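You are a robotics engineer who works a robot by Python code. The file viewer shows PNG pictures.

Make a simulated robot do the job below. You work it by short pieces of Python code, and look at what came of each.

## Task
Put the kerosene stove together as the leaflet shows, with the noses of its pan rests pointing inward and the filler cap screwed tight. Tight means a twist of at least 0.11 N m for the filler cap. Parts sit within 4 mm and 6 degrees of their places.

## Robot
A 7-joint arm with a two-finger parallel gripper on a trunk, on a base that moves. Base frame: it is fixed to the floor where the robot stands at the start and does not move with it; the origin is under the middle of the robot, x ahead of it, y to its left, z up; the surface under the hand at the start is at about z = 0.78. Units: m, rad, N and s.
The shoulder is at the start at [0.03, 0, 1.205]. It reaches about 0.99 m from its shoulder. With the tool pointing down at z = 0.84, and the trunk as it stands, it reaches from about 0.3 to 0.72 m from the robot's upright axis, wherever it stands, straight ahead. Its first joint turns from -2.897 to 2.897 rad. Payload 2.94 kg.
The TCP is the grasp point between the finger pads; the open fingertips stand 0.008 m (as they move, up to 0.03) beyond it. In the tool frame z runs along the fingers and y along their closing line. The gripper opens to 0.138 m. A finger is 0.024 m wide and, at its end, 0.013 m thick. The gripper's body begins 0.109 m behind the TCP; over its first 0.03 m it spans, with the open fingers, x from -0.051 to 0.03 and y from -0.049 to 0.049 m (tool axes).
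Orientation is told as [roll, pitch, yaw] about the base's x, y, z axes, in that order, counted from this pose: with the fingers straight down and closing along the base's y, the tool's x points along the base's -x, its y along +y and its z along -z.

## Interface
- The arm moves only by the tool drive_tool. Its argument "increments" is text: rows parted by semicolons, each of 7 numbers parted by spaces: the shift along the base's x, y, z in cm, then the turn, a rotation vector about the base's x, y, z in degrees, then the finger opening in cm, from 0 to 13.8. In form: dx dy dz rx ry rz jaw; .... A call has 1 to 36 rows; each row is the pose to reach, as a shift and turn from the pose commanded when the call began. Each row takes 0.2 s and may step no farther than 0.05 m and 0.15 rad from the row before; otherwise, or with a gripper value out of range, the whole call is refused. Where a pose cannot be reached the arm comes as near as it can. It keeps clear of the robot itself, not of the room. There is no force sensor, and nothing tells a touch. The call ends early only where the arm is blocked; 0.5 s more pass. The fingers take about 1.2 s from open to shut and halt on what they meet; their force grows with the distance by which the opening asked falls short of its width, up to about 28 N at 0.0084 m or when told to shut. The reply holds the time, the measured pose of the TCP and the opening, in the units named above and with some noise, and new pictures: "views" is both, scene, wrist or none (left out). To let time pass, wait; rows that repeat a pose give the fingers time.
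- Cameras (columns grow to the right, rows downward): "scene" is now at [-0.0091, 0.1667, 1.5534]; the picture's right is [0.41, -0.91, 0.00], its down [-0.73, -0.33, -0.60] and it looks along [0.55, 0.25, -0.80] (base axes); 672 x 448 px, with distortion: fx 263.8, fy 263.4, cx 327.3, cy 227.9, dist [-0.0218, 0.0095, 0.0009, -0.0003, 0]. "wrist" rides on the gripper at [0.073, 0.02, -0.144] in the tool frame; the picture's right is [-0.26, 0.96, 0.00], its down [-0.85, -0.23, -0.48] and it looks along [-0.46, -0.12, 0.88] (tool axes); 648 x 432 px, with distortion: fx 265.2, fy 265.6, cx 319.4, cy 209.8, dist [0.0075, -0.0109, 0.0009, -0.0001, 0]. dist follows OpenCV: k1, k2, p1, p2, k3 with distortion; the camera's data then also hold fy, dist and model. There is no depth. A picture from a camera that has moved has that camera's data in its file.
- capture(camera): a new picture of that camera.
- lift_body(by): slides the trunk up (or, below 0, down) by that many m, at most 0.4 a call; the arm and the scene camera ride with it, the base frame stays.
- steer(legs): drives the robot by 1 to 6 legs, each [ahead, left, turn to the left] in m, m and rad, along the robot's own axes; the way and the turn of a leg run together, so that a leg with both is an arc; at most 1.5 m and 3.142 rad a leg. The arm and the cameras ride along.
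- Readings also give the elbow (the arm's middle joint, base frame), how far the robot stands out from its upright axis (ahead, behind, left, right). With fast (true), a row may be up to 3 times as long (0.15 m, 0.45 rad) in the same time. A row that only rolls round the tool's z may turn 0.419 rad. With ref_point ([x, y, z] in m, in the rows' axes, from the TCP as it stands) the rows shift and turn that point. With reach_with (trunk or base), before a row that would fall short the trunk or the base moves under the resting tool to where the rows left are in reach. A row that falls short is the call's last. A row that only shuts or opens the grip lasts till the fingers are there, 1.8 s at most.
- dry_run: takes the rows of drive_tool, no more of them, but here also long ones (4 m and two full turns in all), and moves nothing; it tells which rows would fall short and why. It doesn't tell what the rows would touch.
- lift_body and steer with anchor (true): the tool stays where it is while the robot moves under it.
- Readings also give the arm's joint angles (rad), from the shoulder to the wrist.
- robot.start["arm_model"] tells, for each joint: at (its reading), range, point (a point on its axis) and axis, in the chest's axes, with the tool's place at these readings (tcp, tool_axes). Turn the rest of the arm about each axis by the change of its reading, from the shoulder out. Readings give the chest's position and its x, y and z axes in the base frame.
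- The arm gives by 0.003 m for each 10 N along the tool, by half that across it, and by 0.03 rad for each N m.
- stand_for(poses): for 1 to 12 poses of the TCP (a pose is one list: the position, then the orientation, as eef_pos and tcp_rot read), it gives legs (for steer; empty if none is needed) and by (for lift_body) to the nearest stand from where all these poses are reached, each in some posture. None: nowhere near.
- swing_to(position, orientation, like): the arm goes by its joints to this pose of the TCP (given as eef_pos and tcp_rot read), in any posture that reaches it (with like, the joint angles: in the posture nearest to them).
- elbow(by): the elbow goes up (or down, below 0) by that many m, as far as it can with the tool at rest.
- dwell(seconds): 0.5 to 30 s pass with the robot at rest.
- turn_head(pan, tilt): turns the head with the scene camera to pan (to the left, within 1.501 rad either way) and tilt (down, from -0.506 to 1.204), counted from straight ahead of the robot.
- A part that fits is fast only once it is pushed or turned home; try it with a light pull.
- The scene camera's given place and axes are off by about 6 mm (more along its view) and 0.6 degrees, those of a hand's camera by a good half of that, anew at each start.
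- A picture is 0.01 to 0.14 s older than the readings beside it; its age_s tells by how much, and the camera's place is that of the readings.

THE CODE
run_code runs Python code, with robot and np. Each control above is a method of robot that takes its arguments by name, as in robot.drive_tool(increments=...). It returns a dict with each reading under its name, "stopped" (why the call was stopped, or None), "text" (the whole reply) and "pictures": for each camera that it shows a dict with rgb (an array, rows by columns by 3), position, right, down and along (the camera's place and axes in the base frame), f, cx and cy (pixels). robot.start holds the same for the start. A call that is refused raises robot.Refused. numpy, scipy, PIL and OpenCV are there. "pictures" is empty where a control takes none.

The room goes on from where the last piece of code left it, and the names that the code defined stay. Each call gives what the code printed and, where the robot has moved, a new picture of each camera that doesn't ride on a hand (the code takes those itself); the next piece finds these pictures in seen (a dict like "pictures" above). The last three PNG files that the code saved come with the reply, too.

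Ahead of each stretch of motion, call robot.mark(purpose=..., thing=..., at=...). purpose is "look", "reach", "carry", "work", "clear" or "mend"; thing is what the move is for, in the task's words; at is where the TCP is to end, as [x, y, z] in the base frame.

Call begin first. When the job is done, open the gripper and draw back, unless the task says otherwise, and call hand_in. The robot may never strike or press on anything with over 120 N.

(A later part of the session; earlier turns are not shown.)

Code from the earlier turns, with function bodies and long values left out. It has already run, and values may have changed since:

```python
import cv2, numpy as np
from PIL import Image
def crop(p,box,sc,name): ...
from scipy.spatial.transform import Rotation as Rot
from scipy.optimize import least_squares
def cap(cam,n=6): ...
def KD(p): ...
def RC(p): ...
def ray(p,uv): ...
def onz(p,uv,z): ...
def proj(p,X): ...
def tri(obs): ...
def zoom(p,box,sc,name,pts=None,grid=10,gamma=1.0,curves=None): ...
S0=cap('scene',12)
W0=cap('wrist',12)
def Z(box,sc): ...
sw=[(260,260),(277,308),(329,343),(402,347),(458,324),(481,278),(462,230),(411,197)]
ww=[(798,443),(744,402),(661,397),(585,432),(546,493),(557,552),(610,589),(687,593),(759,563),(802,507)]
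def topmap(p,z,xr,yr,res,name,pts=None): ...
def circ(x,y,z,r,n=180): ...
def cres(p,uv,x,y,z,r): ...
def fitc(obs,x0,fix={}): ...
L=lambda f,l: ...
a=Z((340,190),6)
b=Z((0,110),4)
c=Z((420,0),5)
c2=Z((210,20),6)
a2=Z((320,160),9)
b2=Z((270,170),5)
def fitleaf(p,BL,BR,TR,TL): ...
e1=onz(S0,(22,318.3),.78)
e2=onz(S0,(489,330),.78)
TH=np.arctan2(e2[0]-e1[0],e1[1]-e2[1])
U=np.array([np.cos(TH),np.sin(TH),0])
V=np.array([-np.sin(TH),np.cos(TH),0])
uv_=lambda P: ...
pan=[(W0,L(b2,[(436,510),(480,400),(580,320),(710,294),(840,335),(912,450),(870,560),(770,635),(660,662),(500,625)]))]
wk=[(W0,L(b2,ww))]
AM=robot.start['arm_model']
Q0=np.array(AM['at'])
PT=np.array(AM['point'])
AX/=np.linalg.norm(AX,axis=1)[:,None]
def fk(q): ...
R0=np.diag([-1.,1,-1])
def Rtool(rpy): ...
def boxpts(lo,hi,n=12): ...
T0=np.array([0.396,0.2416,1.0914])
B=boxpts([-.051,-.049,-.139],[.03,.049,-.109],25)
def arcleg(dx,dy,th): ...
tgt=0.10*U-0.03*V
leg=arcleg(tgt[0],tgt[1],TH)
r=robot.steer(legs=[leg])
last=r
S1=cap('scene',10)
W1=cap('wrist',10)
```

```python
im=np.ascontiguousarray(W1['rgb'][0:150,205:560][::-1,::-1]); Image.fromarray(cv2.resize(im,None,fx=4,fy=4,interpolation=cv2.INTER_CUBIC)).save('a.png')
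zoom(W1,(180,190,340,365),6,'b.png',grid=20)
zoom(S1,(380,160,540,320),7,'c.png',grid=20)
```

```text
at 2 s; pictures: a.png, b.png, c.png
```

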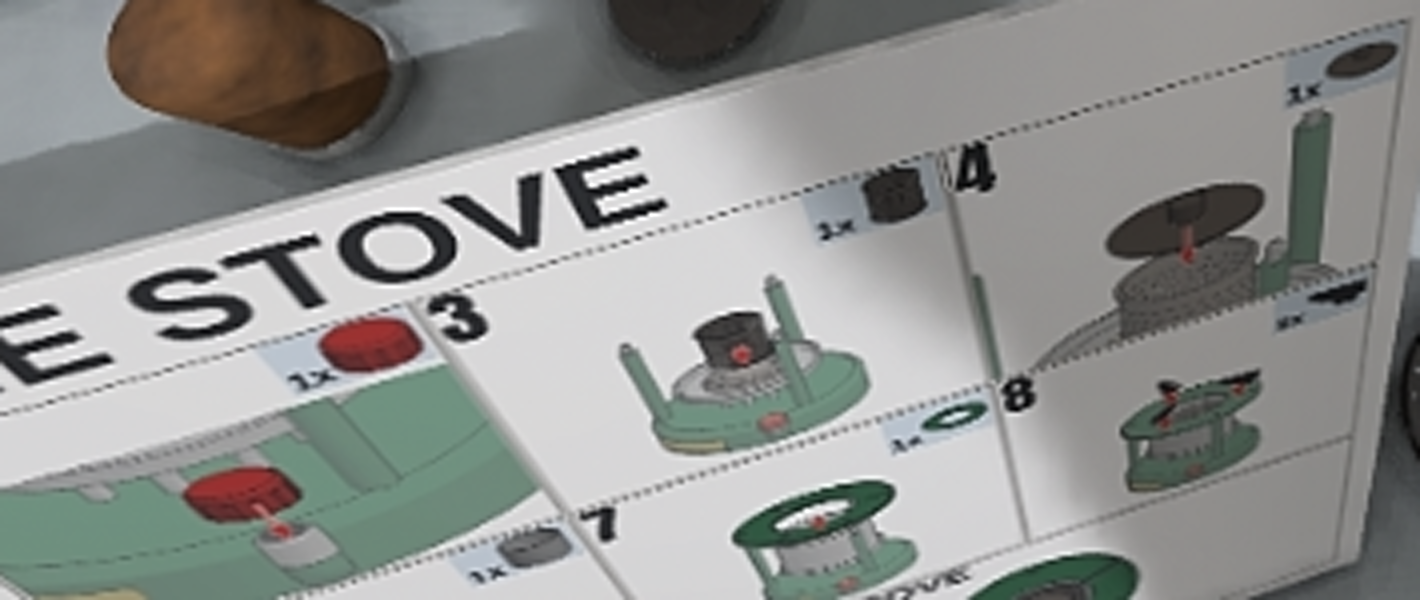

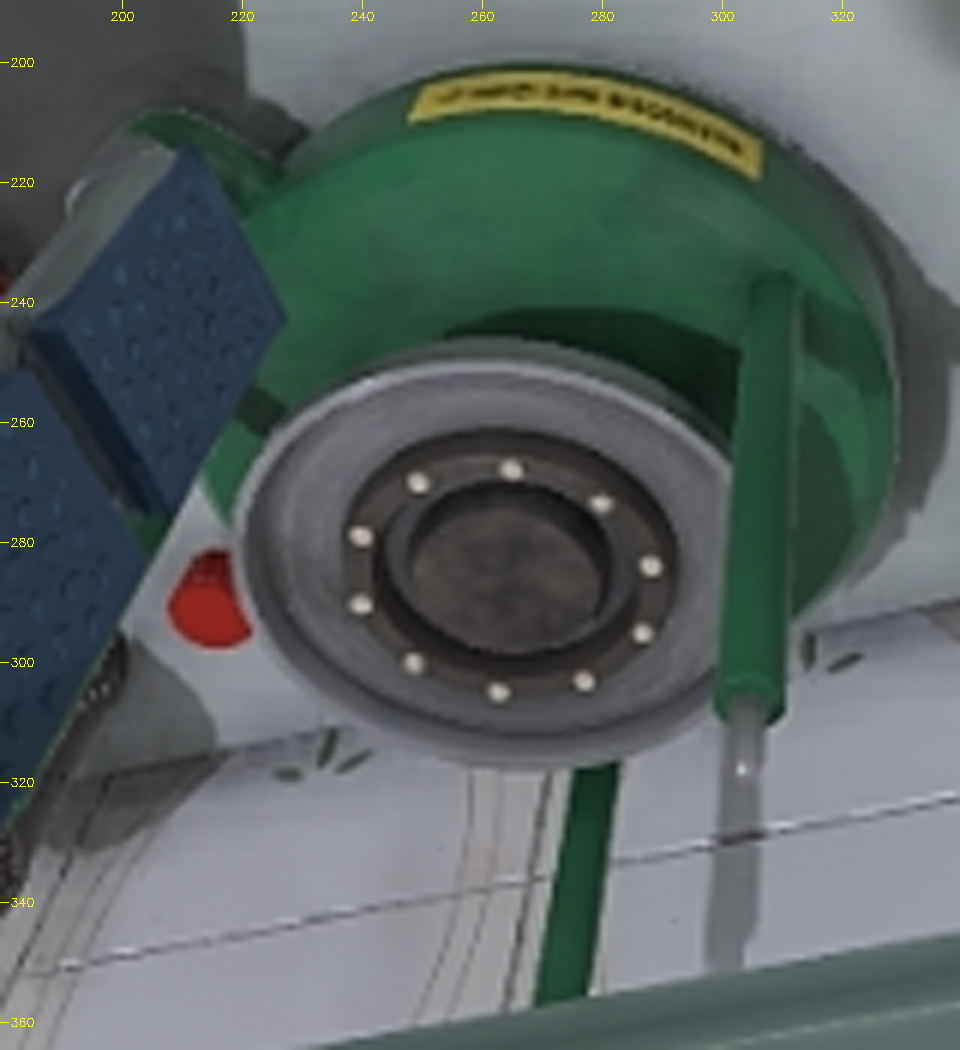

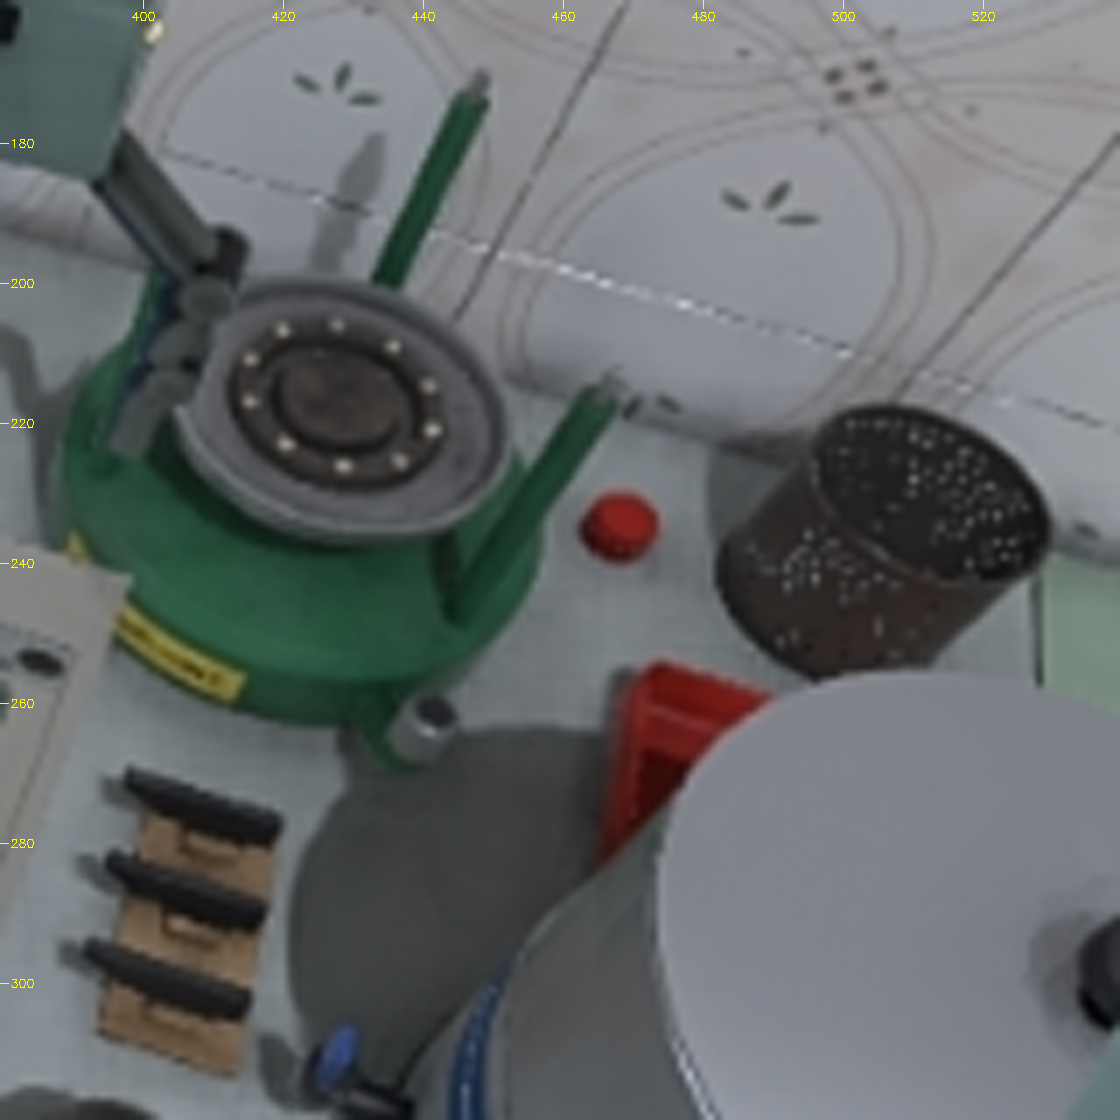

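```python
def cent(p,uv,rad=2.5,sign=1,it=4):
    g=p['rgb'].astype(float).mean(2)*sign; uv=np.array(uv,float)
    for _ in range(it):
        x0,y0=int(round(uv[0])),int(round(uv[1])); k=int(rad+2); yy,xx=np.mgrid[y0-k:y0+k+1,x0-k:x0+k+1]
        w=g[yy,xx]; d=np.hypot(xx-uv[0],yy-uv[1]); m=np.clip(rad+.5-d,0,1); lo=np.median(w[(d>rad)&(d<rad+1.5)]); hi=w[d<=rad].max()
        ww_=np.clip(w-(lo+.35*(hi-lo)),0,None)*m; uv=np.array([(ww_*xx).sum(),(ww_*yy).sum()])/ww_.sum()
    return uv
CAL={'w':np.zeros(6),'s':np.zeros(6)}
def corr(p,cal=None):
    cal=cal or CAL; k='w' if abs(p['f']-265.2)<.3 else 's'; e=cal[k]; R=RC(p)
    q=dict(p); q['position']=np.array(p['position'])+R.T@e[:3]; R2=Rot.from_rotvec(e[3:]).as_matrix()@R
    q['right'],q['down'],q['along']=R2; return q
b3=Z((180,190),6);c4=Z((380,160),7)
PO={}  # point obs: name -> list of (pic,uv,sigma)
def ob(n,p,uv,s=.5): PO.setdefault(n,[]).append((p,np.array(uv,float),s))
w1=[(651,565),(601,503),(511,469),(418,482),(361,536),(361,604),(414,662),(499,692),(585,681),(642,633)]
s1=[(250,358),(249,401),(286,442),(343,466),(400,461),(432,429),(428,385),(392,345),(337,323),(283,329)]
def assign(p,uvs,z=.89,c=(.651,.322)):
    P=onz(p,np.array(uvs),z); c=fitc([(p,uvs)],(.65,.32,z,.04),{'z':z})[0][:2]; return np.degrees(np.arctan2(P[:,1]-c[1],P[:,0]-c[0]))%360
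for p,l,rad in [(W0,L(b2,ww),2.6),(W1,L(b3,w1),2.6),(S0,L(a2,sw),1.8),(S1,L(c4,s1),1.8)]:
    uvs=[cent(p,q,rad) for q in l]; an=assign(p,uvs); print(an.round(1))
    for q,a_ in zip(uvs,an): ob('wick%d'%(int(round(a_/36))%10),p,q,.15 if rad>2 else .25)
ob('tipB',W0,b2(1094,547),.7);ob('tipB',W1,b3(742,775),1)
ob('shB',W0,b2(1054,492));ob('shB',W1,b3(750,701))
ob('tipA',W0,b2(415,825),.7);ob('tipA',S1,c4(617,376),.7)
ob('shA',W0,b2(407,762));ob('shA',S1,c4(602,399),.7)
ob('neck',W0,b2(257,297),.3);ob('neck',S0,a2(585,589),.4);ob('neck',S1,c4(435,711),.4)
ob('cap',S0,a2(702,323),.6);ob('cap',S1,c4(623,519),.4);ob('cap',W1,b3(210,616),.6)
ob('lab1',W0,b2(447,155));ob('lab1',W1,b3(408,123));ob('lab1',S1,c4(246,677));ob('lab1',S0,a2(370,621))
ob('lab2',W0,b2(756,99));ob('lab2',W1,b3(761,181))
ob('leafTR',S0,(345.4,217.6));ob('leafTR',W0,c2(1005,803));ob('leafTR',W1,(194.5,178));ob('leafTR',S1,c4(131,577))
ob('leafBR',S0,(340.8,313.8));ob('leafBR',W0,(284.5,15),1);ob('leafBR',W1,(219.5,9.5),1);ob('leafBR',S1,(363.5,333.5),1)
ob('lidknob',W0,c(380,452));ob('lidknob',W1,(389,158),.7)
ob('rack1',W0,c2(569,531));ob('rack1',S0,a(103,537));ob('rack1',S1,c4(98,1027))
ob('rack2',W0,c2(411,681));ob('rack2',S0,a(218,535));ob('rack2',S1,c4(236,1075));ob('rack2',W1,(186.5,117),.8)
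ob('leafw',W0,b2(478,705),.7);ob('leafw',W1,b3(328,750),.7);ob('leafw',S1,c4(631,405),.7)
def BA(verbose=True,extra=None):
    names=[n for n in PO if len(PO[n])>=2]
    X0=np.array([tri([(corr(p),uv) for p,uv,s in PO[n]])[0] for n in names])
    pics={}
    for i,n in enumerate(names):
        for p,uv,s in PO[n]: pics.setdefault(id(p),[p,[],[],[]]); e=pics[id(p)]; e[1].append(i);e[2].append(uv);e[3].append(s)
    pl=list(pics.values()); m=len(pl)
    def un(v): return {'w':v[:6],'s':v[6:12]},v[12:12+6*m].reshape(m,6),v[12+6*m:].reshape(-1,3)
    def f(v):
        cal,dp,X=un(v); out=[cal['w'][:3]/.003,cal['w'][3:]/.006,cal['s'][:3]/.006,cal['s'][3:]/.01,(dp[:,:3]/.0003).ravel(),(dp[:,3:]/.0007).ravel()]
        for j,(p,idx,uv,s) in enumerate(pl):
            q=corr(corr(p,cal),{'w':dp[j],'s':dp[j]}); out.append(((proj(q,X[idx])-np.array(uv))/np.array(s)[:,None]).ravel())
        wi=[i for i,n in enumerate(names) if n.startswith('wick')]; out.append((X[wi,2]-X[wi,2].mean())/.0002)
        if extra: out.append(extra(cal,dict(zip(names,X))))
        return np.concatenate(out)
    r=least_squares(f,np.r_[CAL['w'],CAL['s'],np.zeros(6*m),X0.ravel()],x_scale=1e-3,loss='soft_l1',f_scale=2)
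    cal,dp,X=un(r.x); CAL.update({k:v.copy() for k,v in cal.items()}); cov=np.linalg.pinv(r.jac.T@r.jac); sd=np.sqrt(np.diag(cov))
    P=dict(zip(names,X))
    if verbose:
        print('rms',np.sqrt(np.mean(r.fun**2)),'w',(cal['w']*1000).round(1),(sd[:6]*1000).round(1),'s',(cal['s']*1000).round(1))
        for i,n in enumerate(names):
            if not n.startswith('_'): print(n,X[i].round(4),(sd[12+6*m+3*i:15+6*m+3*i]*1000).round(1),[round(float(np.linalg.norm(proj(corr(p),X[i])-uv)),1) for p,uv,s in PO[n]])
    return P
P=BA(); print(np.mean([P['wick%d'%i] for i in range(10)],0))
```

```text
[107.6 143.4 178.7 215.  251.6 287.2 322.9 359.2  35.   71. ]
[107.3 143.2 179.2 215.1 251.  287.2 322.5 359.1  34.6  71.1]
[108.  144.7 179.9 215.6 249.2 285.5 322.9 358.6]
[107.8 143.1 179.4 215.  250.2 286.3 322.8 358.9  35.3  71.9]
rms 0.35060321651324194 w [ 1.3 -0.4 -0.2 -0.8 -5.8 -2.3] [2.  2.5 2.9 4.  3.3 4.4] s [-0.3  1.1 -1.   2.2 -7.6 -1.5]
wick3 [0.6416 0.3675 0.8878] [6.3 3.3 4.9] [0.1, 0.1, 0.1, 0.0]
wick4 [0.6194 0.3518 0.8878] [6.1 3.1 4.9] [0.1, 0.2, 0.2, 0.2]
wick5 [0.6105 0.3263 0.8879] [5.9 3.  4.9] [0.1, 0.1, 0.1, 0.1]
wick6 [0.6184 0.3002 0.8878] [6.  3.  4.9] [0.1, 0.1, 0.1, 0.2]
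wick7 [0.6403 0.2841 0.8878] [6.3 3.1 4.9] [0.1, 0.0, 0.3, 0.2]
wick8 [0.6674 0.2836 0.8878] [6.6 3.2 4.9] [0.1, 0.1, 0.1, 0.1]
wick9 [0.6895 0.2989 0.8878] [6.9 3.3 4.9] [0.0, 0.0, 0.2, 0.1]
wick0 [0.6989 0.3249 0.8878] [7.  3.4 4.9] [0.1, 0.1, 0.3, 0.0]
wick1 [0.691  0.3509 0.8878] [6.9 3.4 4.9] [0.1, 0.1, 0.1]
wick2 [0.669  0.367  0.8878] [6.7 3.4 4.9] [0.0, 0.1, 0.2]
tipB [0.5789 0.394  1.0087] [6.3 3.4 4.8] [0.2, 0.4]
shB [0.5788 0.3949 0.9901] [5.7 3.2 4.4] [0.0, 0.0]
tipA [0.6288 0.2267 1.0099] [9.6 3.2 7.1] [0.2, 0.7]
shA [0.6364 0.2261 0.9853] [9.9 3.2 7.7] [0.1, 0.4]
neck [0.56   0.2049 0.8547] [6.1 2.9 6.7] [0.3, 0.3, 0.4]
cap [0.7772 0.2018 0.7939] [9.1 3.9 7.1] [0.2, 0.1, 0.4]
lab1 [0.5478 0.2793 0.809 ] [5.8 2.8 6.5] [0.1, 0.1, 0.1, 0.1]
lab2 [0.5546 0.3879 0.8095] [6.2 3.2 7.3] [0.1, 0.1]
leafTR [0.3918 0.2915 1.0398] [3.5 2.1 3.7] [0.2, 0.0, 0.1, 0.2]
leafBR [0.2506 0.2341 0.7768] [2.7 1.9 6.8] [0.5, 1.0, 0.6, 1.2]
lidknob [0.4249 0.5159 0.7956] [4.6 4.5 8. ] [0.2, 0.4]
rack1 [0.3765 0.2271 0.7762] [3.8 2.2 7.1] [0.1, 0.5, 0.3]
rack2 [0.4031 0.1722 0.7755] [4.1 2.5 6.7] [0.0, 0.4, 0.2, 0.3]
leafw [0.8726 0.2371 0.7717] [12.5  4.4  9.3] [0.5, 0.3, 0.3]
[0.65459916 0.32553144 0.88783133]
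at 2 s; pictures: none, as the robot has not moved
```

```python
def tipz(w): 
    y=w/2+0.012-0.03; return 0.03-(0.066-np.sqrt(0.066**2-y*y))*0.022/0.0241
def surf(lo,hi,st=0.008):
    g=[np.linspace(lo[i],hi[i],max(2,int(np.ceil((hi[i]-lo[i])/st))+1)) for i in range(3)]
    G=np.stack(np.meshgrid(*g,indexing='ij'),-1).reshape(-1,3); m=((np.abs(G-lo)<1e-9)|(np.abs(G-hi)<1e-9)).any(1); return G[m]
def cylp(r,z0,z1,st=0.012):
    return np.concatenate([circ(0,0,z,r,20) for z in np.arange(z0,z1+1e-9,st)])
CAMR=np.array([[-0.26,0.96,0],[-0.85,-0.23,-0.48],[-0.46,-0.12,0.88]])
_body={'body':surf([-.051,-.047,-.168],[.03,.047,-.109]),'cam':np.r_[np.array([.073,.02,-.144])+surf([-.014,-.014,-.026],[.014,.014,.003])@CAMR,np.linspace([.03,.005,-.17],[.08,.022,-.165],6)],
       'wrist':np.r_[cylp(.034,-.21,-.17),cylp(.046,-.32,-.21)]}
def gpts(w):
    t=tipz(w); d=dict(_body); tip=surf([-.012,w/2,t-.024],[.012,w/2+.013,t],.006); mid=surf([-.014,w/2,t-.088],[.014,w/2+.024,t-.024])
    prox=np.concatenate([np.array([0,y,z])+surf([-.014,-.012,-.001],[.014,.013,.001],.013) for y,z in np.linspace([w/2+.012,t-.08],[.032,-.112],7)])
    d['tip']=np.r_[tip,tip*[1,-1,1]]; f=np.r_[mid,prox]; d['fing']=np.r_[f,f*[1,-1,1]]; return d
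def sdcyl(P,x,y,r,z1,z0=0):
    a=np.hypot(P[:,0]-x,P[:,1]-y)-r; b=np.maximum(P[:,2]-z1,z0-P[:,2]); return np.minimum(np.maximum(a,b),0)+np.hypot(np.maximum(a,0),np.maximum(b,0))
def sdleaf(P,br,th,w=.424,h=.301,t=.529):
    d=P-np.array([br[0],br[1],.78]); u=d[:,0]*np.cos(th)+d[:,1]*np.sin(th); v=-d[:,0]*np.sin(th)+d[:,1]*np.cos(th); z=d[:,2]
    a=np.maximum.reduce([-u*np.cos(t)+z*np.sin(t),u-h*np.sin(t)-.004,z-h*np.cos(t)]); b=np.maximum(-v,v-w)
    return np.minimum(np.maximum(a,b),0)+np.hypot(np.maximum(a,0),np.maximum(b,0))
SC=np.array([0.652,0.324]); LEG=[np.array([0.627,0.226]),np.array([0.578,0.394]),np.array([0.750,0.352])]; NECK=np.array([0.562,0.203])
OBS={'table':lambda P:P[:,2]-.78,'wall':lambda P:.879-P@U,
 'filter':lambda P:np.minimum.reduce([sdcyl(P,.463,.011,.116,1.05),sdcyl(P,.463,.011,.06,1.065),sdcyl(P,.463,.011,.022,1.088),sdcyl(P,.417,.13,.02,.85)]),
 'leaf':lambda P:sdleaf(P,(.251,.234),.393),'mill':lambda P:sdleaf(P,(.474,.636),.50),
 'tank':lambda P:np.minimum(sdcyl(P,*SC,.111,.84),sdcyl(P,*SC,.081,.892)),
 'legs':lambda P:np.minimum.reduce([np.minimum(sdcyl(P,*l,.008,.992),sdcyl(P,*l,.004,1.011)) for l in LEG]),
 'outer':lambda P:sdcyl(P,.812,.105,.052,.87),'drum':lambda P:sdcyl(P,.563,.569,.074,.885),
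 'tray':lambda P:sdcyl(P,.665,.05,.095,.815),'brown':lambda P:sdcyl(P,.35,.655,.04,.92),'inner':lambda P:sdcyl(P,.302,.177,.034,.86)}
def clear(T,R,w,skip=(),extra=None,n=3):
    g=gpts(w); 
    if extra is not None: g['held']=extra
    out=[]
    for k,p in g.items():
        Pw=T+p@R.T
        for o,f in OBS.items():
            if o in skip or (k,o) in skip: continue
            out.append((round(float(f(Pw).min()),4),k,o))
    out.sort(); return out[:n]
def Ryt(yaw,tilt=0,roll=0):  # deg; tilt>0: body leans to the tool's -x (away from the camera side)
    return Rot.from_euler('z',yaw,degrees=True).as_matrix()@Rot.from_euler('y',tilt,degrees=True).as_matrix()@Rot.from_euler('x',roll,degrees=True).as_matrix()@R0
print(Ryt(0,20)[:,2])
for tilt in (-25,-20,-15,-10,-5,0,5,10,15,20,25,30):
    row=[]
    for yaw in range(-180,180,15):
        R=Ryt(yaw,tilt); T=np.r_[NECK,.846]-R@[0,0,.026]
        cl=clear(T,R,.04)[0]; row.append('%3d%s'%(cl[0]*1000,cl[2][0]))
    print('%3d'%tilt,' '.join(row))
print('   ',' '.join('%4d'%y for y in range(-180,180,15)))
```

```text
[-0.34202014  0.         -0.93969262]
-25  -7l  -4l  -3l  -5l  -7l   1l  10l   7t   5t   5t   7t   8t   9t   2f -15f -29f -64f -68f -50f -10f   8t   7l  -2l  -7l
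-20  -5l  -5l  -4l  -5l  -7l   1l  10l   8t   5t   5t   7t   7t   8t   7f  -4f -24f -53f -56f -44f -10f   7t   7l  -2l  -4l
-15  -7l  -5l  -4l  -5l  -5l   1l  10l   8t   5t   5t   7t   6t   8t  12t   8f -16f -41f -43f -36f  -8f   6t   7l  -2l  -7l
-10   1l   5l   4l  -1l  -5l   1l  10l   7t   5t   5t   7t   6t   7t  11t  18t  -7f -28f -30f -25f  -4f   6t   6t  -2l  -5l
 -5   6t   9l   5l   6l   1l   2l  10l   7t   5t   5t   0l   5t   7t  11t  18t   3f -13f -15f -14f   1f   5t   6t  -2l   5t
  0   6t   8l   2l   3l  13l   5l  10l   7t   5t   6t  -2l  -2l   6l   9l   9l   3l  -5l   0f   0f   7t   5t   6t   6t   5t
  5   7t  10l   2l   2l   9l  15l  10l   7t   5t   6t  -1l  -6l  -6l  -2l  -2l  -6l  -4l   1l  10l   7t   5t   5t   6t   5t
 10   7t  11t   4f   7f   8l  11f   3f   7t   6t   6t  -2l  -5l  -6l  -4l  -4l  -4l  -5l   1l  10l   7t   5t   5t   7t   6t
 15   8t   5f  -8f  -8f   0f  -4f  -9f   0f   6t   7l  -2l  -6l  -5l  -5l  -4l  -6l  -5l   1l  10l   8t   5t   5t   7t   6t
 20   8t   1f -18f -22f -14f -19f -22f  -7f   7t   7l  -2l  -5l  -6l  -4l  -4l  -4l  -7l   1l  10l   8t   5t   5t   7t   7t
 25   9t  -1f -28f -36f -28f -33f -33f -12f   8t   7l  -2l  -7l  -6l  -5l  -4l  -6l  -7l   1l  11l   7t   5t   5t   7t   8t
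 30  10t  -3f -35f -48f -41f -46f -43f -15f   8t   7t  -2l  -5l  -5l  -5l  -4l  -5l  -7l   2l   9t   7t   5t   5t   7t   8t
    -180 -165 -150 -135 -120 -105  -90  -75  -60  -45  -30  -15    0   15   30   45   60   75   90  105  120  135  150  165
at 2 s; pictures: none, as the robot has not moved
```

```python
from scipy.spatial.transform import Slerp
from scipy.ndimage import gaussian_filter1d
def meas(r=None):
    r=r or last; return np.array(r['eef_pos'],float),Rtool(r['tcp_rot'])
CMD={'T':meas()[0],'R':meas()[1],'w':0.138}
def plan(wps,v=.04,wv=.12,rnd=.02,ease=True,nmin=1):
    Ts=[CMD['T']];Rs=[CMD['R']];ws=[CMD['w']];cost=[0]
    for wp in wps:
        T=np.array(wp[0],float);R=Rs[-1] if wp[1] is None else wp[1];w=ws[-1] if wp[2] is None else wp[2]; vv=wp[3] if len(wp)>3 else v
        ang=Rot.from_matrix(R@Rs[-1].T).magnitude()
        cost.append(cost[-1]+max(np.linalg.norm(T-Ts[-1])/vv,ang/wv,abs(w-ws[-1])/.025,1e-3));Ts.append(T);Rs.append(R);ws.append(w)
    s=np.linspace(0,cost[-1],max(3,int(cost[-1]*20))); ds=s[1]-s[0]
    P=np.stack([np.interp(s,cost,np.array(Ts)[:,i]) for i in range(3)],1); W=np.interp(s,cost,ws)
    Q=Slerp(cost,Rot.from_matrix(np.array(Rs)))(s).as_quat()
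    for i in range(1,len(Q)):
        if Q[i]@Q[i-1]<0:Q[i]*=-1
    A=np.c_[P,Q,W]; sig=0.55 if ease else 0.01; pad=int(1.0/ds) if ease else 0
    A=np.r_[np.repeat(A[:1],pad,0),A,np.repeat(A[-1:],pad,0)]; A=gaussian_filter1d(A,sig/ds,axis=0,mode='nearest')
    tot=(len(A)-1)*ds; n=max(nmin,int(np.ceil(tot-0.6 if ease else tot))); idx=np.linspace(0.3/ds if ease else 0,len(A)-1-(0.3/ds if ease else 0),n+1)[1:].round().astype(int)
    out=[(A[i,:3],Rot.from_quat(A[i,3:7]).as_matrix(),A[i,7]) for i in idx]; out[-1]=(Ts[-1],Rs[-1],ws[-1]); return out
def rows(pl):
    return '; '.join('%.3f %.3f %.3f %.3f %.3f %.3f %.2f'%(*((T-CMD['T'])*100),*Rot.from_matrix(R@CMD['R'].T).as_rotvec(degrees=True),w*100) for T,R,w in pl)
def check(pl,skip=(),extra=None,dry=True):
    worst={}
    for i,(T,R,w) in enumerate(pl):
        for d,k,o in clear(T,R,w,skip,extra,6):
            if d<worst.get((k,o),(9,))[0]: worst[(k,o)]=(d,i)
    print('rows',len(pl),'clear',sorted([(v,k) for k,v in worst.items()])[:5])
    if dry and len(pl)<=36: print(robot.dry_run(increments=rows(pl))['text'])
def go(pl,**kw):
    global last
    for i in range(0,len(pl),36):
        seg=pl[i:i+36]; r=robot.drive_tool(increments=rows(seg),views='none',**kw); last=r
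        if r['stopped']: 
            print('STOPPED',r['text']); CMD['T'],CMD['R']=meas(); CMD['w']=seg[-1][2]; return r
        CMD['T'],CMD['R'],CMD['w']=seg[-1]
    T,R=meas(); print('t',r['t'],'pos',T,'err mm',((T-CMD['T'])*1000).round(1),'rot err',Rot.from_matrix(R@CMD['R'].T).as_rotvec(degrees=True).round(2),'w',r['gripper_width'],'q',r['joint angles'],'elbow',r['elbow'],'trunk',r['chest position'][2])
    return r
pl=plan([((0.605,0.25,1.07),Ryt(-12),0.11)]); check(pl)
robot.mark(purpose='reach',thing='filler cap',at=[0.777,0.201,0.815])
r=go(pl); print(r['text'])
W2=cap('wrist',8); zoom(W2,(0,0,648,432),2,'a.png',grid=50)
```

```text
rows 8 clear [((0.041, 1), ('tip', 'leaf')), ((0.0526, 7), ('tip', 'legs')), ((0.0618, 1), ('fing', 'leaf')), ((0.072, 7), ('fing', 'legs')), ((0.0865, 6), ('fing', 'filter'))]
every row is in reach
t 4.2 pos [0.6057 0.2507 1.0668] err mm [ 0.7  0.7 -3.2] rot err [ 0.12  0.27 -0.03] w 0.1105 q [0.141, 0.546, 0.271, 1.606, -0.162, 1.014, 0.778] elbow [0.336, 0.0822, 1.4956] trunk 1.2047
t: 4.2
eef_pos: [0.6057, 0.2507, 1.0668]
tcp_rot: [0.001, 0.005, -0.21]
gripper_width: 0.1105
joint angles: [0.141, 0.546, 0.271, 1.606, -0.162, 1.014, 0.778]
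elbow: [0.336, 0.0822, 1.4956]
joints allow a turn about the tool's z of: [3.142, -4.363]
trunk travel left (down, up): [-0.425, 0.029]
robot x, y, heading: [0.1041, 0.0099, 0.387]
stands out: [0.607, 0.283, 0.283, 0.283]
chest position: [0.1038, 0.0112, 1.2047]
chest axes: [[0.9247, 0.3807, -0.0001], [-0.3807, 0.9247, 0.0], [0.0001, 0.0, 1.0]]
head pan, tilt: [0.421, 0.925]
at 4 s; pictures: scene, a.png
```

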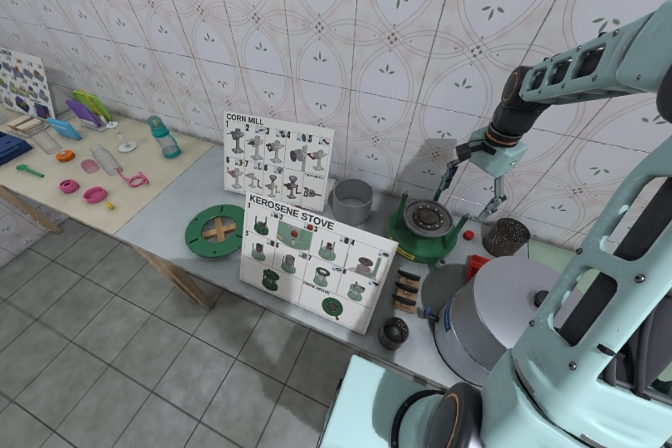

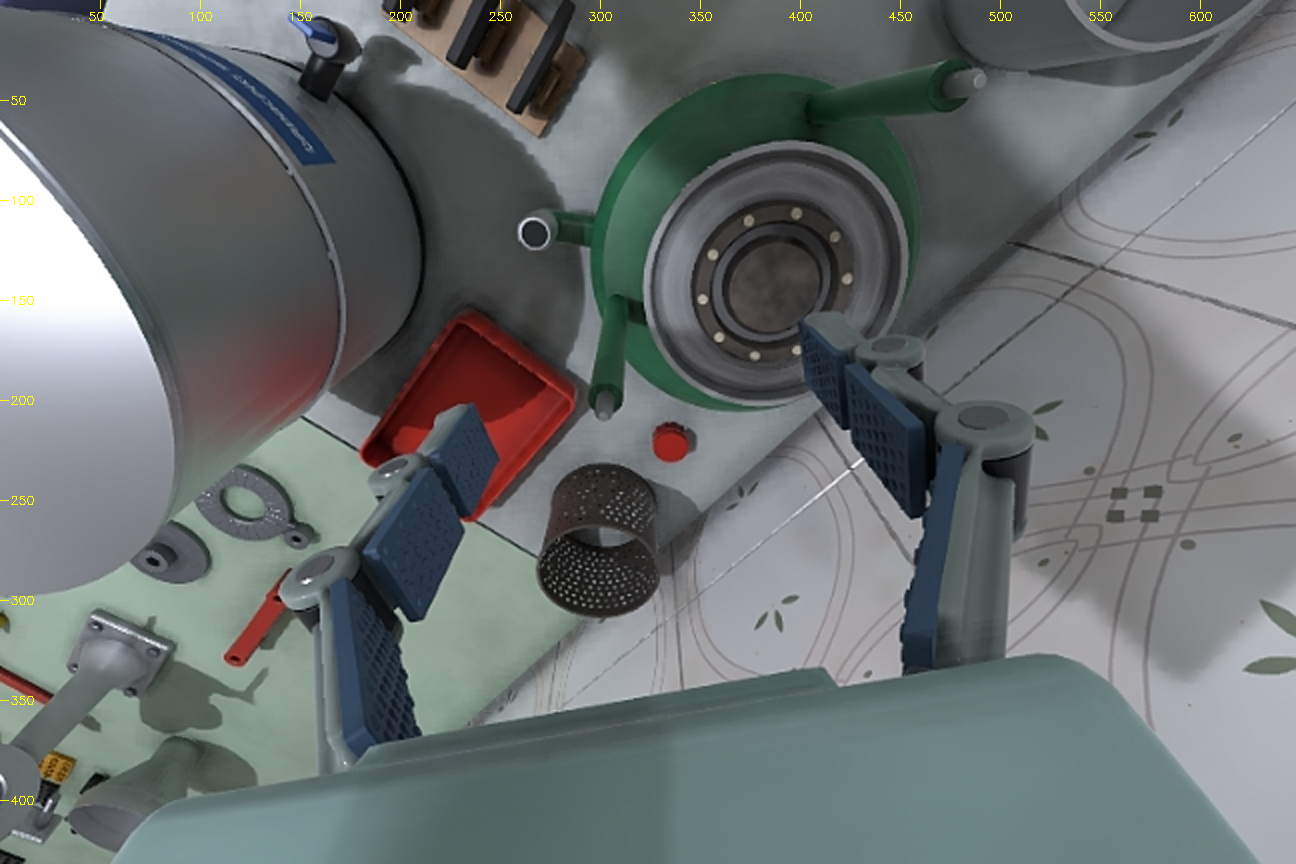

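```python
ps=[robot.capture(camera='wrist')['pictures']['wrist'] for i in range(6)]
for p in ps: print(p['position'],p['along'],p['right'])
print(robot.capture(camera='wrist')['text'])
def tcp_from(p):
    Rc=RC(p); Rt=np.diag([1,1,1.]); return Rc
print(W0['position'],W1['position'],W2['position'])
S2=cap('scene',8)
zoom(W2,(250,20,500,240),5,'a.png',grid=20)
zoom(W2,(245,95,365,320),5,'b.png',grid=20)
zoom(S2,(380,160,540,320),7,'c.png',grid=20)
```

```text
[0.5389 0.2851 1.2101] [ 0.4207 -0.2164 -0.881 ] [ 4.567e-01  8.895e-01 -3.000e-04]
[0.5389 0.2851 1.2101] [ 0.4207 -0.2164 -0.881 ] [ 4.567e-01  8.895e-01 -3.000e-04]
[0.5389 0.2851 1.2101] [ 0.4207 -0.2164 -0.881 ] [ 4.567e-01  8.895e-01 -3.000e-04]
[0.5389 0.2851 1.2101] [ 0.4207 -0.2164 -0.881 ] [ 4.567e-01  8.895e-01 -3.000e-04]
[0.5389 0.2851 1.2101] [ 0.4207 -0.2164 -0.881 ] [ 4.567e-01  8.895e-01 -3.000e-04]
[0.5389 0.2851 1.2101] [ 0.4207 -0.2164 -0.881 ] [ 4.567e-01  8.895e-01 -3.000e-04]
taken
[0.3252 0.2624 1.2347] [0.3037 0.3768 1.2357] [0.5389 0.2851 1.2101]
at 4 s; pictures: a.png, b.png, c.png
```

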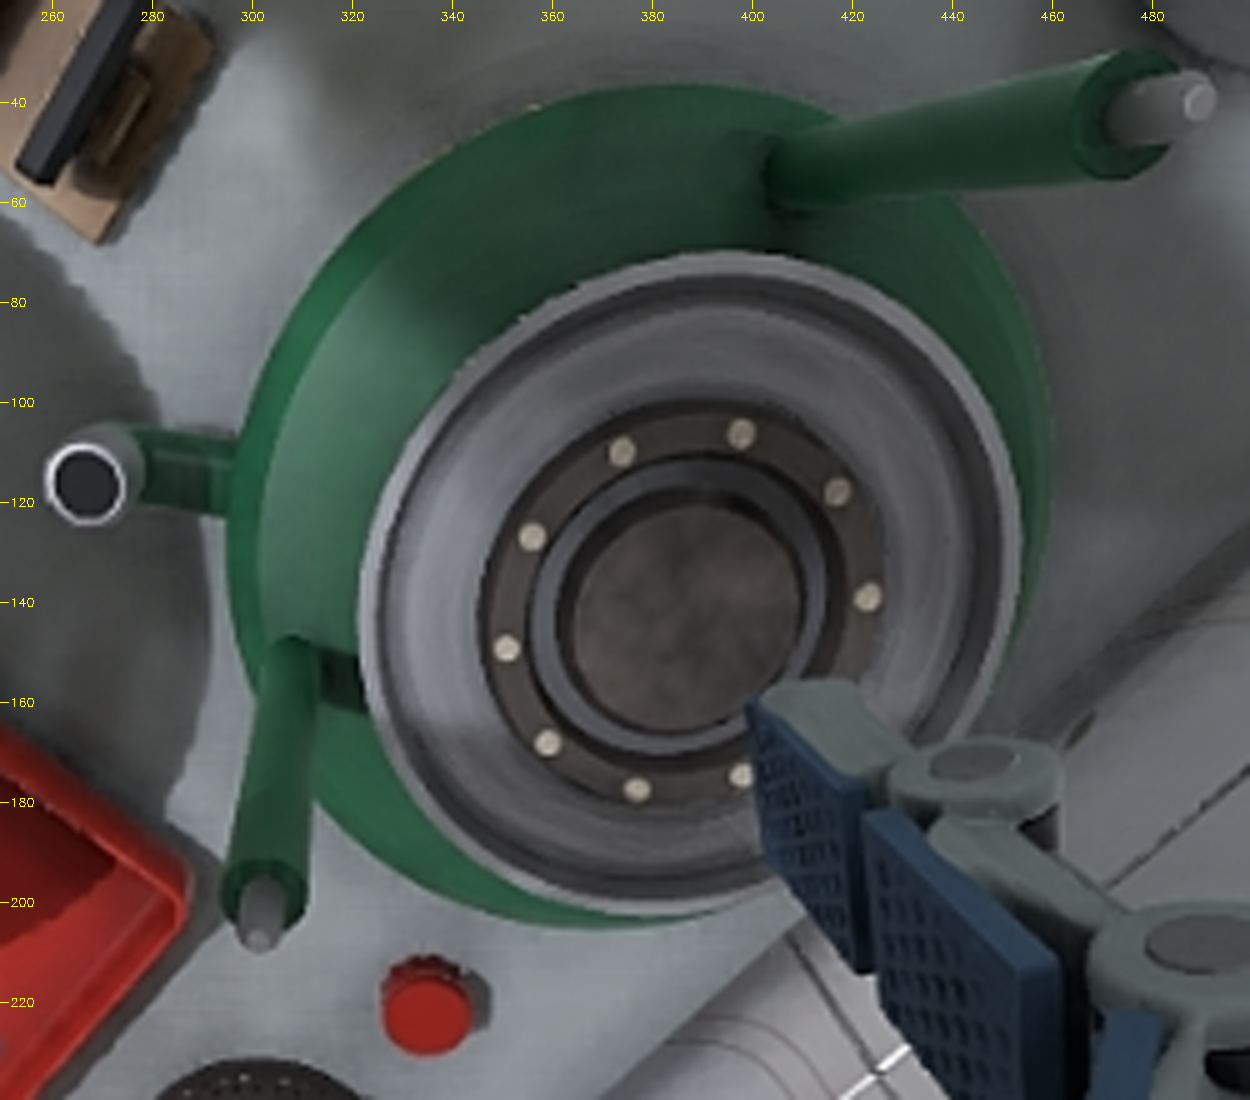

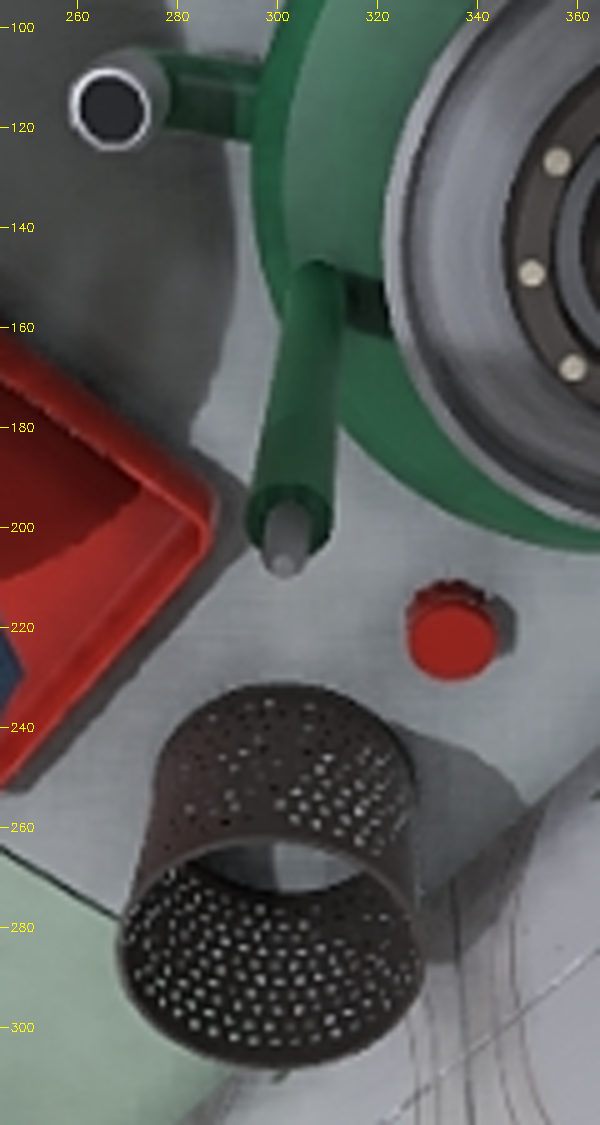

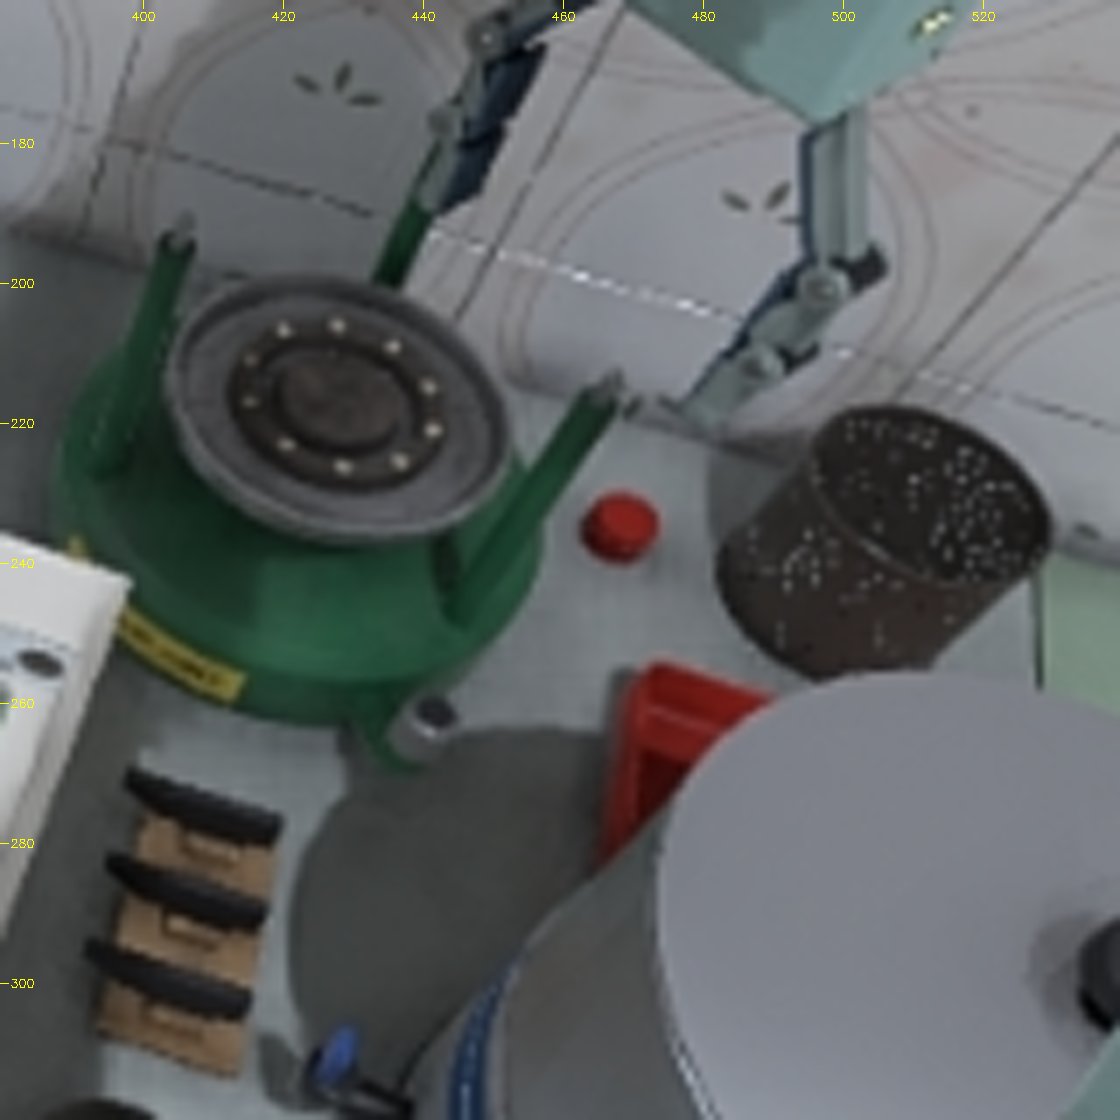

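```python
a5=Z((250,20),5);b5=Z((245,95),5)
w2=[(868,597),(837,492),(741,433),(622,452),(532,537),(507,648),(548,742),(637,789)]
def addwicks(p,guess=None,rad=3.2,ids=range(10)):
    for i in ids:
        uv=proj(corr(p),P['wick%d'%i]) if guess is None else guess[i]
        ob('wick%d'%i,p,cent(p,uv,rad),.15)
for q in L(a5,w2):
    q=cent(W2,q,3.4); i=int(np.argmin([np.linalg.norm(proj(corr(W2),P['wick%d'%i])-q) for i in range(10)])); ob('wick%d'%i,W2,q,.15)
ob('tipB',W2,a5(1198,101),.3);ob('shB',W2,a5(1128,113),.4);ob('tipA',W2,a5(259,938),.3);ob('shA',W2,a5(263,902),.4)
ob('neck',W2,cent(W2,a5(85,484),6.5,-1),.2);ob('cap',W2,a5(427,1015),.3)
ob('tipB',S2,c4(184,216),.7);ob('shB',S2,c4(177,242),.7)
ob('rack3',W2,a5(99,245));ob('rack3',W1,(223.5,181.5),1.5)
ob('leafw',W2,(374,245),1.5)
PO['leafw'].pop()
tab=lambda cal,X:np.array([(X['leafBR'][2]-.781)/.004])
P=BA(extra=tab); SCW=np.mean([P['wick%d'%i] for i in range(10)],0); print(SCW)
C=corr
print('outer top',fitc([(C(W2),L(b5,[(116,955),(150,880),(270,835),(380,875),(425,965),(380,1040),(270,1069),(165,1040)])),(C(S1),L(c4,[(810,460),(840,416),(900,404),(1000,445),(1052,525),(1020,572),(960,586),(860,542)])),(C(W0),L(b2,[(70,865),(110,808),(195,783),(285,812),(318,862),(95,908)]))],(0.8,0.11,.89,0.045)))
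print('outer bot',fitc([(C(W2),L(b5,[(156,780),(190,718),(285,682),(375,712),(412,765)])),(C(S1),L(c4,[(716,580),(745,640),(805,677)])),(C(W0),L(b2,[(92,680),(125,632),(195,614),(275,635),(308,685)]))],(0.8,0.11,.78,0.045),{'z':.78}))
print('cap top',fitc([(C(W2),L(b5,[(407,640),(420,612),(452,600),(485,612),(496,640),(483,668),(452,680),(420,668)]))],(0.78,0.2,.79,0.014),{'z':P['cap'][2]}))
print('neck top',fitc([(C(W2),L(b5,[(70,108),(111,68),(151,110),(110,150)]))],(0.56,0.2,.85,0.01),{'z':P['neck'][2]}))
print('leg r',fitc([(C(W2),L(a5,[(1072,120),(1092,68),(1140,47),(1165,155),(1115,180)]))],(0.58,0.39,.99,0.01),{'z':P['shB'][2]}))
print('pan',fitc([(C(W2),L(a5,[(360,610),(420,420),(560,292),(740,250),(930,330),(1020,540),(960,735),(740,895),(640,912),(440,825)])),(C(W0),pan[0][1])],(0.65,0.32,.89,0.08)))
print('filter top',fitc([(C(S0),L(a,[(461,220),(510,100),(680,47),(900,120),(1072,355),(1000,488),(870,530),(640,465)])),(C(W0),L(b,[(50,353),(250,313),(500,360),(720,480),(917,790),(850,935),(400,1000),(100,830)])),(C(S1),L(c4,[(657,880),(690,765),(790,688),(920,670),(1060,695),(690,1060)]))],(0.47,0,1.05,0.115)))
```

```text
rms 0.3947102253229273 w [ 0.1 -3.2 -1.6 -3.6 -4.1 -4.4] [1.5 1.8 2.3 2.2 2.3 2.6] s [-0.7  1.5  2.2  4.5 -7.3 -3.9]
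wick3 [0.6326 0.3649 0.8923] [1.8 1.8 2.8] [0.1, 0.1, 0.1, 0.1, 0.0]
wick4 [0.6105 0.3496 0.8925] [1.7 1.7 2.7] [0.1, 0.2, 0.1, 0.1, 0.1]
wick5 [0.6018 0.3243 0.8924] [1.7 1.6 2.7] [0.2, 0.1, 0.1, 0.0, 0.2]
wick6 [0.6095 0.2987 0.8924] [1.7 1.6 2.7] [0.0, 0.0, 0.1, 0.1, 0.1]
wick7 [0.6309 0.2828 0.8924] [1.7 1.6 2.7] [0.2, 0.1, 0.2, 0.1, 0.1]
wick8 [0.6575 0.2822 0.8924] [1.8 1.7 2.8] [0.1, 0.2, 0.1, 0.1, 0.2]
wick9 [0.6791 0.2974 0.8924] [1.8 1.7 2.8] [0.1, 0.0, 0.3, 0.2, 0.1]
wick0 [0.6885 0.3228 0.8924] [1.9 1.8 2.8] [0.0, 0.1, 0.3, 0.1]
wick1 [0.6809 0.3483 0.8924] [1.9 1.8 2.8] [0.0, 0.1, 0.1]
wick2 [0.6593 0.3642 0.8924] [1.9 1.8 2.8] [0.1, 0.1, 0.2, 0.1]
tipB [0.5714 0.3914 1.0111] [1.7 1.8 2.8] [0.2, 0.5, 0.1, 0.7]
shB [0.5717 0.3921 0.9925] [1.7 1.8 2.7] [0.1, 0.1, 0.2, 0.3]
tipA [0.6212 0.2269 1.0112] [1.7 1.6 3. ] [0.7, 0.8, 0.1]
shA [0.6234 0.2255 0.9917] [1.7 1.6 2.9] [0.5, 0.5, 0.3]
neck [0.5538 0.2045 0.8566] [1.5 1.4 2.9] [0.3, 0.3, 0.4, 0.1]
cap [0.7685 0.2011 0.7969] [2.7 2.  4. ] [0.4, 0.2, 0.4, 0.0]
lab1 [0.5398 0.2782 0.8147] [2.5 1.6 4.3] [0.0, 0.1, 0.1, 0.1]
lab2 [0.5466 0.3851 0.8156] [3.1 1.9 5.3] [0.0, 0.1]
leafTR [0.387  0.2907 1.0422] [1.5 1.4 2.7] [0.3, 0.2, 0.1, 0.1]
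leafBR [0.2466 0.2342 0.7822] [1.3 1.5 3.1] [0.4, 1.2, 0.8, 1.1]
lidknob [0.4192 0.5113 0.8025] [2.3 3.3 5.9] [0.3, 0.5]
rack1 [0.3711 0.2271 0.7814] [1.6 1.4 4.9] [0.0, 0.5, 0.4]
rack2 [0.3971 0.1728 0.7813] [1.5 1.5 4.1] [0.2, 0.4, 0.1, 0.4]
leafw [0.8588 0.236  0.7777] [8.4 2.5 7.5] [0.4, 0.3, 0.3]
rack3 [0.5044 0.2255 0.7805] [1.6 1.7 6.4] [0.1, 0.7]
[0.6450565  0.32352282 0.89238248]
outer top (array([0.8127, 0.1067, 0.8712, 0.0525]), 0.4)
outer bot (array([0.8113, 0.1074, 0.78  , 0.0523]), 0.28)
cap top (array([0.7687, 0.2009, 0.7969, 0.0165]), 0.14)
neck top (array([0.5538, 0.2044, 0.8566, 0.0101]), 0.11)
leg r (array([0.5718, 0.3921, 0.9925, 0.008 ]), 0.33)
pan (array([0.6441, 0.3235, 0.8908, 0.0783]), 0.41)
filter top (array([0.4615, 0.0089, 1.0376, 0.117 ]), 0.71)
at 4 s; pictures: none, as the robot has not moved
```

```python
SC=SCW[:2].copy(); LEG=[SC+0.1*np.array([np.cos(np.radians(a_)),np.sin(np.radians(a_))]) for a_ in (-103,137,17)]; NECK=P['neck'][:2].copy()
OBS['tank']=lambda P:np.minimum.reduce([sdcyl(P,*SC,.111,.83),sdcyl(P,*SC,.09,.85),sdcyl(P,*SC,.079,.893)])
OBS['filter']=lambda P:np.minimum.reduce([sdcyl(P,.461,.010,.117,1.045),sdcyl(P,.461,.010,.06,1.065),sdcyl(P,.461,.010,.022,1.088),sdcyl(P,.417,.13,.02,.85)])
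OBS['leaf']=lambda P:sdleaf(P,(.247,.234),.393)
OBS['outer']=lambda P:sdcyl(P,.812,.107,.0525,.872)
OBS['wall']=lambda P:.876-P@U
for tilt in (-10,-7,-5,-3,0,3,5,10,15):
    row=[]
    for yaw in range(-180,180,15):
        R=Ryt(yaw,tilt); T=np.r_[NECK,.8515]-R@[0,0,.025]
        cl=clear(T,R,.045)[0]; row.append('%3d%s'%(cl[0]*1000,cl[1][0]+cl[2][0]))
    print('%3d'%tilt,' '.join(row))
print('   ',' '.join('%5d'%y for y in range(-180,180,15)))
for tilt in (-5,0,5):
  for yaw in (-75,-60,-45,-30,-15,0,15):
    R=Ryt(yaw,tilt); print(tilt,yaw,clear(np.array([.7686,.201,.7885])-R@[0,0,.025],R,.052,skip=('table',)))
```

```text
-10   5bl   8bl   7bl   1bl  -6bl   5bl  13fl  15tt  14tt  10bl  14bl  17tt  19tt  20tt  20bf  -5cf -28cf -28cf -27cf  -9cf  14fl   8bl  -1bl  -1bl
 -7  13bl  10cl   7cl   8bl  -1bl   5bl  13fl  15tt  15tt   8bl   7bl  17tt  18tt  20tt  24tt   0cf -19cf -22cf -21cf  -5cf  14fl   8bl  -1bl   5bl
 -5  16tt   8cl   7cl   8cl   3bl   6bl  13fl  16tt  15bl   8bl   3bl  13bl  18tt  20tt  23bl   4cf -14cf -17cf -16cf  -2cf  15fl   8bl   0bl  10bl
 -3  16tt   8cl   6cl   7cl   7bl   5bl  13fl  16tt  15bl   9bl   0bl   8bl  16bl  19tt  18bl   9cf  -8cf -11cf -11cf   0cf  14fl   9bl   4bl  15bl
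  0  17tt   9cl   6cl   6cl  15bl   8bl  13bl  16fl  14fl   9bl  -1bl   1bl   9bl  13bl  11bl   5bl  -5bl  -2cf  -2cf   5cf  14fl   9bl  11bl  16tt
  3  17tt  10cl   5cl   5cl  16cl  12bl  13bl  16fl  14fl   9bl  -1bl  -5bl   2bl   6bl   4bl  -2bl  -5bl   6bl   6cf  11cf  15bl  11bl  17tt  17tt
  5  18tt  11cl   7cl   6cl  14cl  16bl  14bl  16bf  15fl   8bl  -1bl  -6bl  -2bl   1bl   0bl  -5bl  -5bl   5bl  12cf  15cf  15bl  14bl  16tt  17tt
 10  19tt  12bf   3bf   5bf  14bf  11bf   2bf   5bf  14fl   9bl  -1bl  -6bl  -4bl  -4bl  -4bl  -4bl  -6bl   5bl  13fl  15tt  14tt  14tt  15tt  17tt
 15  19tt   6bf  -8bf -10bf  -1bf  -4bf -11bf  -3bf  14fl   8fl  -1bl  -6bl  -5bl  -4bl  -7bl  -5bl  -5bl   6bl  13fl  14tt  13tt  13tt  15tt  17tt
     -180  -165  -150  -135  -120  -105   -90   -75   -60   -45   -30   -15     0    15    30    45    60    75    90   105   120   135   150   165
-5 -75 [(0.0268, 'fing', 'tank'), (0.0296, 'cam', 'legs'), (0.0341, 'tip', 'tank')]
-5 -60 [(0.0303, 'cam', 'legs'), (0.0377, 'body', 'wall'), (0.0378, 'fing', 'wall')]
-5 -45 [(0.031, 'body', 'wall'), (0.0323, 'tip', 'outer'), (0.0324, 'fing', 'outer')]
-5 -30 [(0.0205, 'fing', 'outer'), (0.0226, 'tip', 'outer'), (0.0282, 'body', 'wall')]
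-5 -15 [(0.0091, 'fing', 'outer'), (0.015, 'tip', 'outer'), (0.0272, 'fing', 'tank')]
-5 0 [(0.0014, 'fing', 'outer'), (0.0107, 'tip', 'outer'), (0.0173, 'fing', 'tank')]
-5 15 [(-0.0005, 'fing', 'outer'), (0.0107, 'tip', 'outer'), (0.0113, 'fing', 'tank')]
0 -75 [(0.0304, 'fing', 'tank'), (0.0356, 'tip', 'tank'), (0.0359, 'fing', 'outer')]
0 -60 [(0.0362, 'body', 'wall'), (0.0369, 'fing', 'wall'), (0.0373, 'fing', 'tray')]
0 -45 [(0.0264, 'body', 'wall'), (0.0307, 'fing', 'outer'), (0.0327, 'tip', 'outer')]
0 -30 [(0.0186, 'fing', 'outer'), (0.021, 'body', 'wall'), (0.023, 'tip', 'outer')]
0 -15 [(0.007, 'fing', 'outer'), (0.0152, 'tip', 'outer'), (0.0202, 'body', 'wall')]
0 0 [(-0.0004, 'fing', 'outer'), (0.0108, 'tip', 'outer'), (0.0204, 'fing', 'tank')]
0 15 [(-0.0013, 'fing', 'outer'), (0.0108, 'tip', 'outer'), (0.0134, 'fing', 'tank')]
5 -75 [(0.0284, 'fing', 'outer'), (0.0321, 'fing', 'tank'), (0.0353, 'tip', 'tank')]
5 -60 [(0.0306, 'fing', 'outer'), (0.034, 'body', 'wall'), (0.0361, 'fing', 'tray')]
5 -45 [(0.0201, 'body', 'wall'), (0.0232, 'fing', 'outer'), (0.031, 'tip', 'outer')]
5 -30 [(0.0109, 'body', 'wall'), (0.0114, 'fing', 'outer'), (0.0214, 'tip', 'outer')]
5 -15 [(0.0013, 'fing', 'outer'), (0.007, 'body', 'wall'), (0.0139, 'tip', 'outer')]
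5 0 [(-0.0038, 'fing', 'outer'), (0.0088, 'body', 'wall'), (0.01, 'tip', 'outer')]
5 15 [(-0.0014, 'fing', 'outer'), (0.0107, 'tip', 'outer'), (0.0141, 'wrist', 'wall')]
at 4 s; pictures: none, as the robot has not moved
```

```python
Rg=Ryt(-45,-5); capc=np.array([.7686,.201,.7885]); Tg=capc-Rg@[0,0,.025]; print(Tg)
pl=plan([((0.715,0.205,1.055),Ryt(-35,-3),0.07),(Tg+[0,0,.16],Rg,0.058),(Tg+[0,0,.045],Rg,0.058,.03)]); check(pl)
```

```text
[0.76705929 0.20254071 0.81340487]
rows 11 clear [((0.031, 7), ('body', 'wall')), ((0.0324, 8), ('tip', 'outer')), ((0.0324, 9), ('fing', 'outer')), ((0.0356, 7), ('fing', 'wall')), ((0.0417, 1), ('tip', 'legs'))]
every row is in reach
at 4 s; pictures: scene
```

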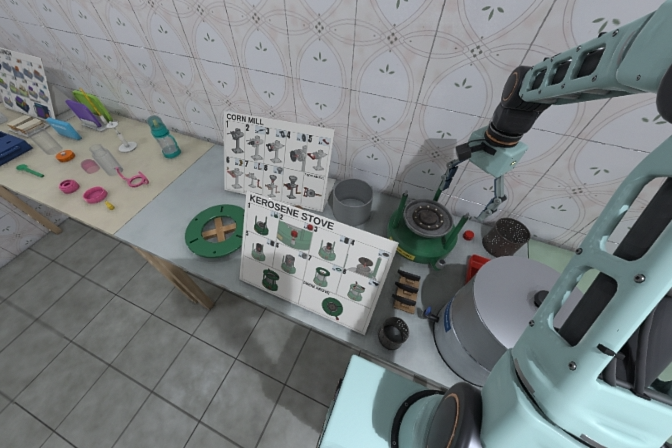

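```python
r=go(pl)
W3=cap('wrist',8); zoom(W3,(0,0,648,432),2,'a.png',grid=50,pts=[proj(C(W3),P['cap'])])
zoom(W3,(240,110,400,270),6,'b.png',grid=20,curves=[proj(C(W3),circ(*P['cap'],.0165,40))])
```

```text
t 6.7 pos [0.7666 0.2039 0.8583] err mm [-0.5  1.4 -0.1] rot err [-0.27  0.13  0.05] w 0.0584 q [0.105, 1.194, 0.056, 1.002, -0.168, 0.915, 1.189] elbow [0.4641, 0.1232, 1.3055] trunk 1.2046
at 7 s; pictures: scene, a.png, b.png
```

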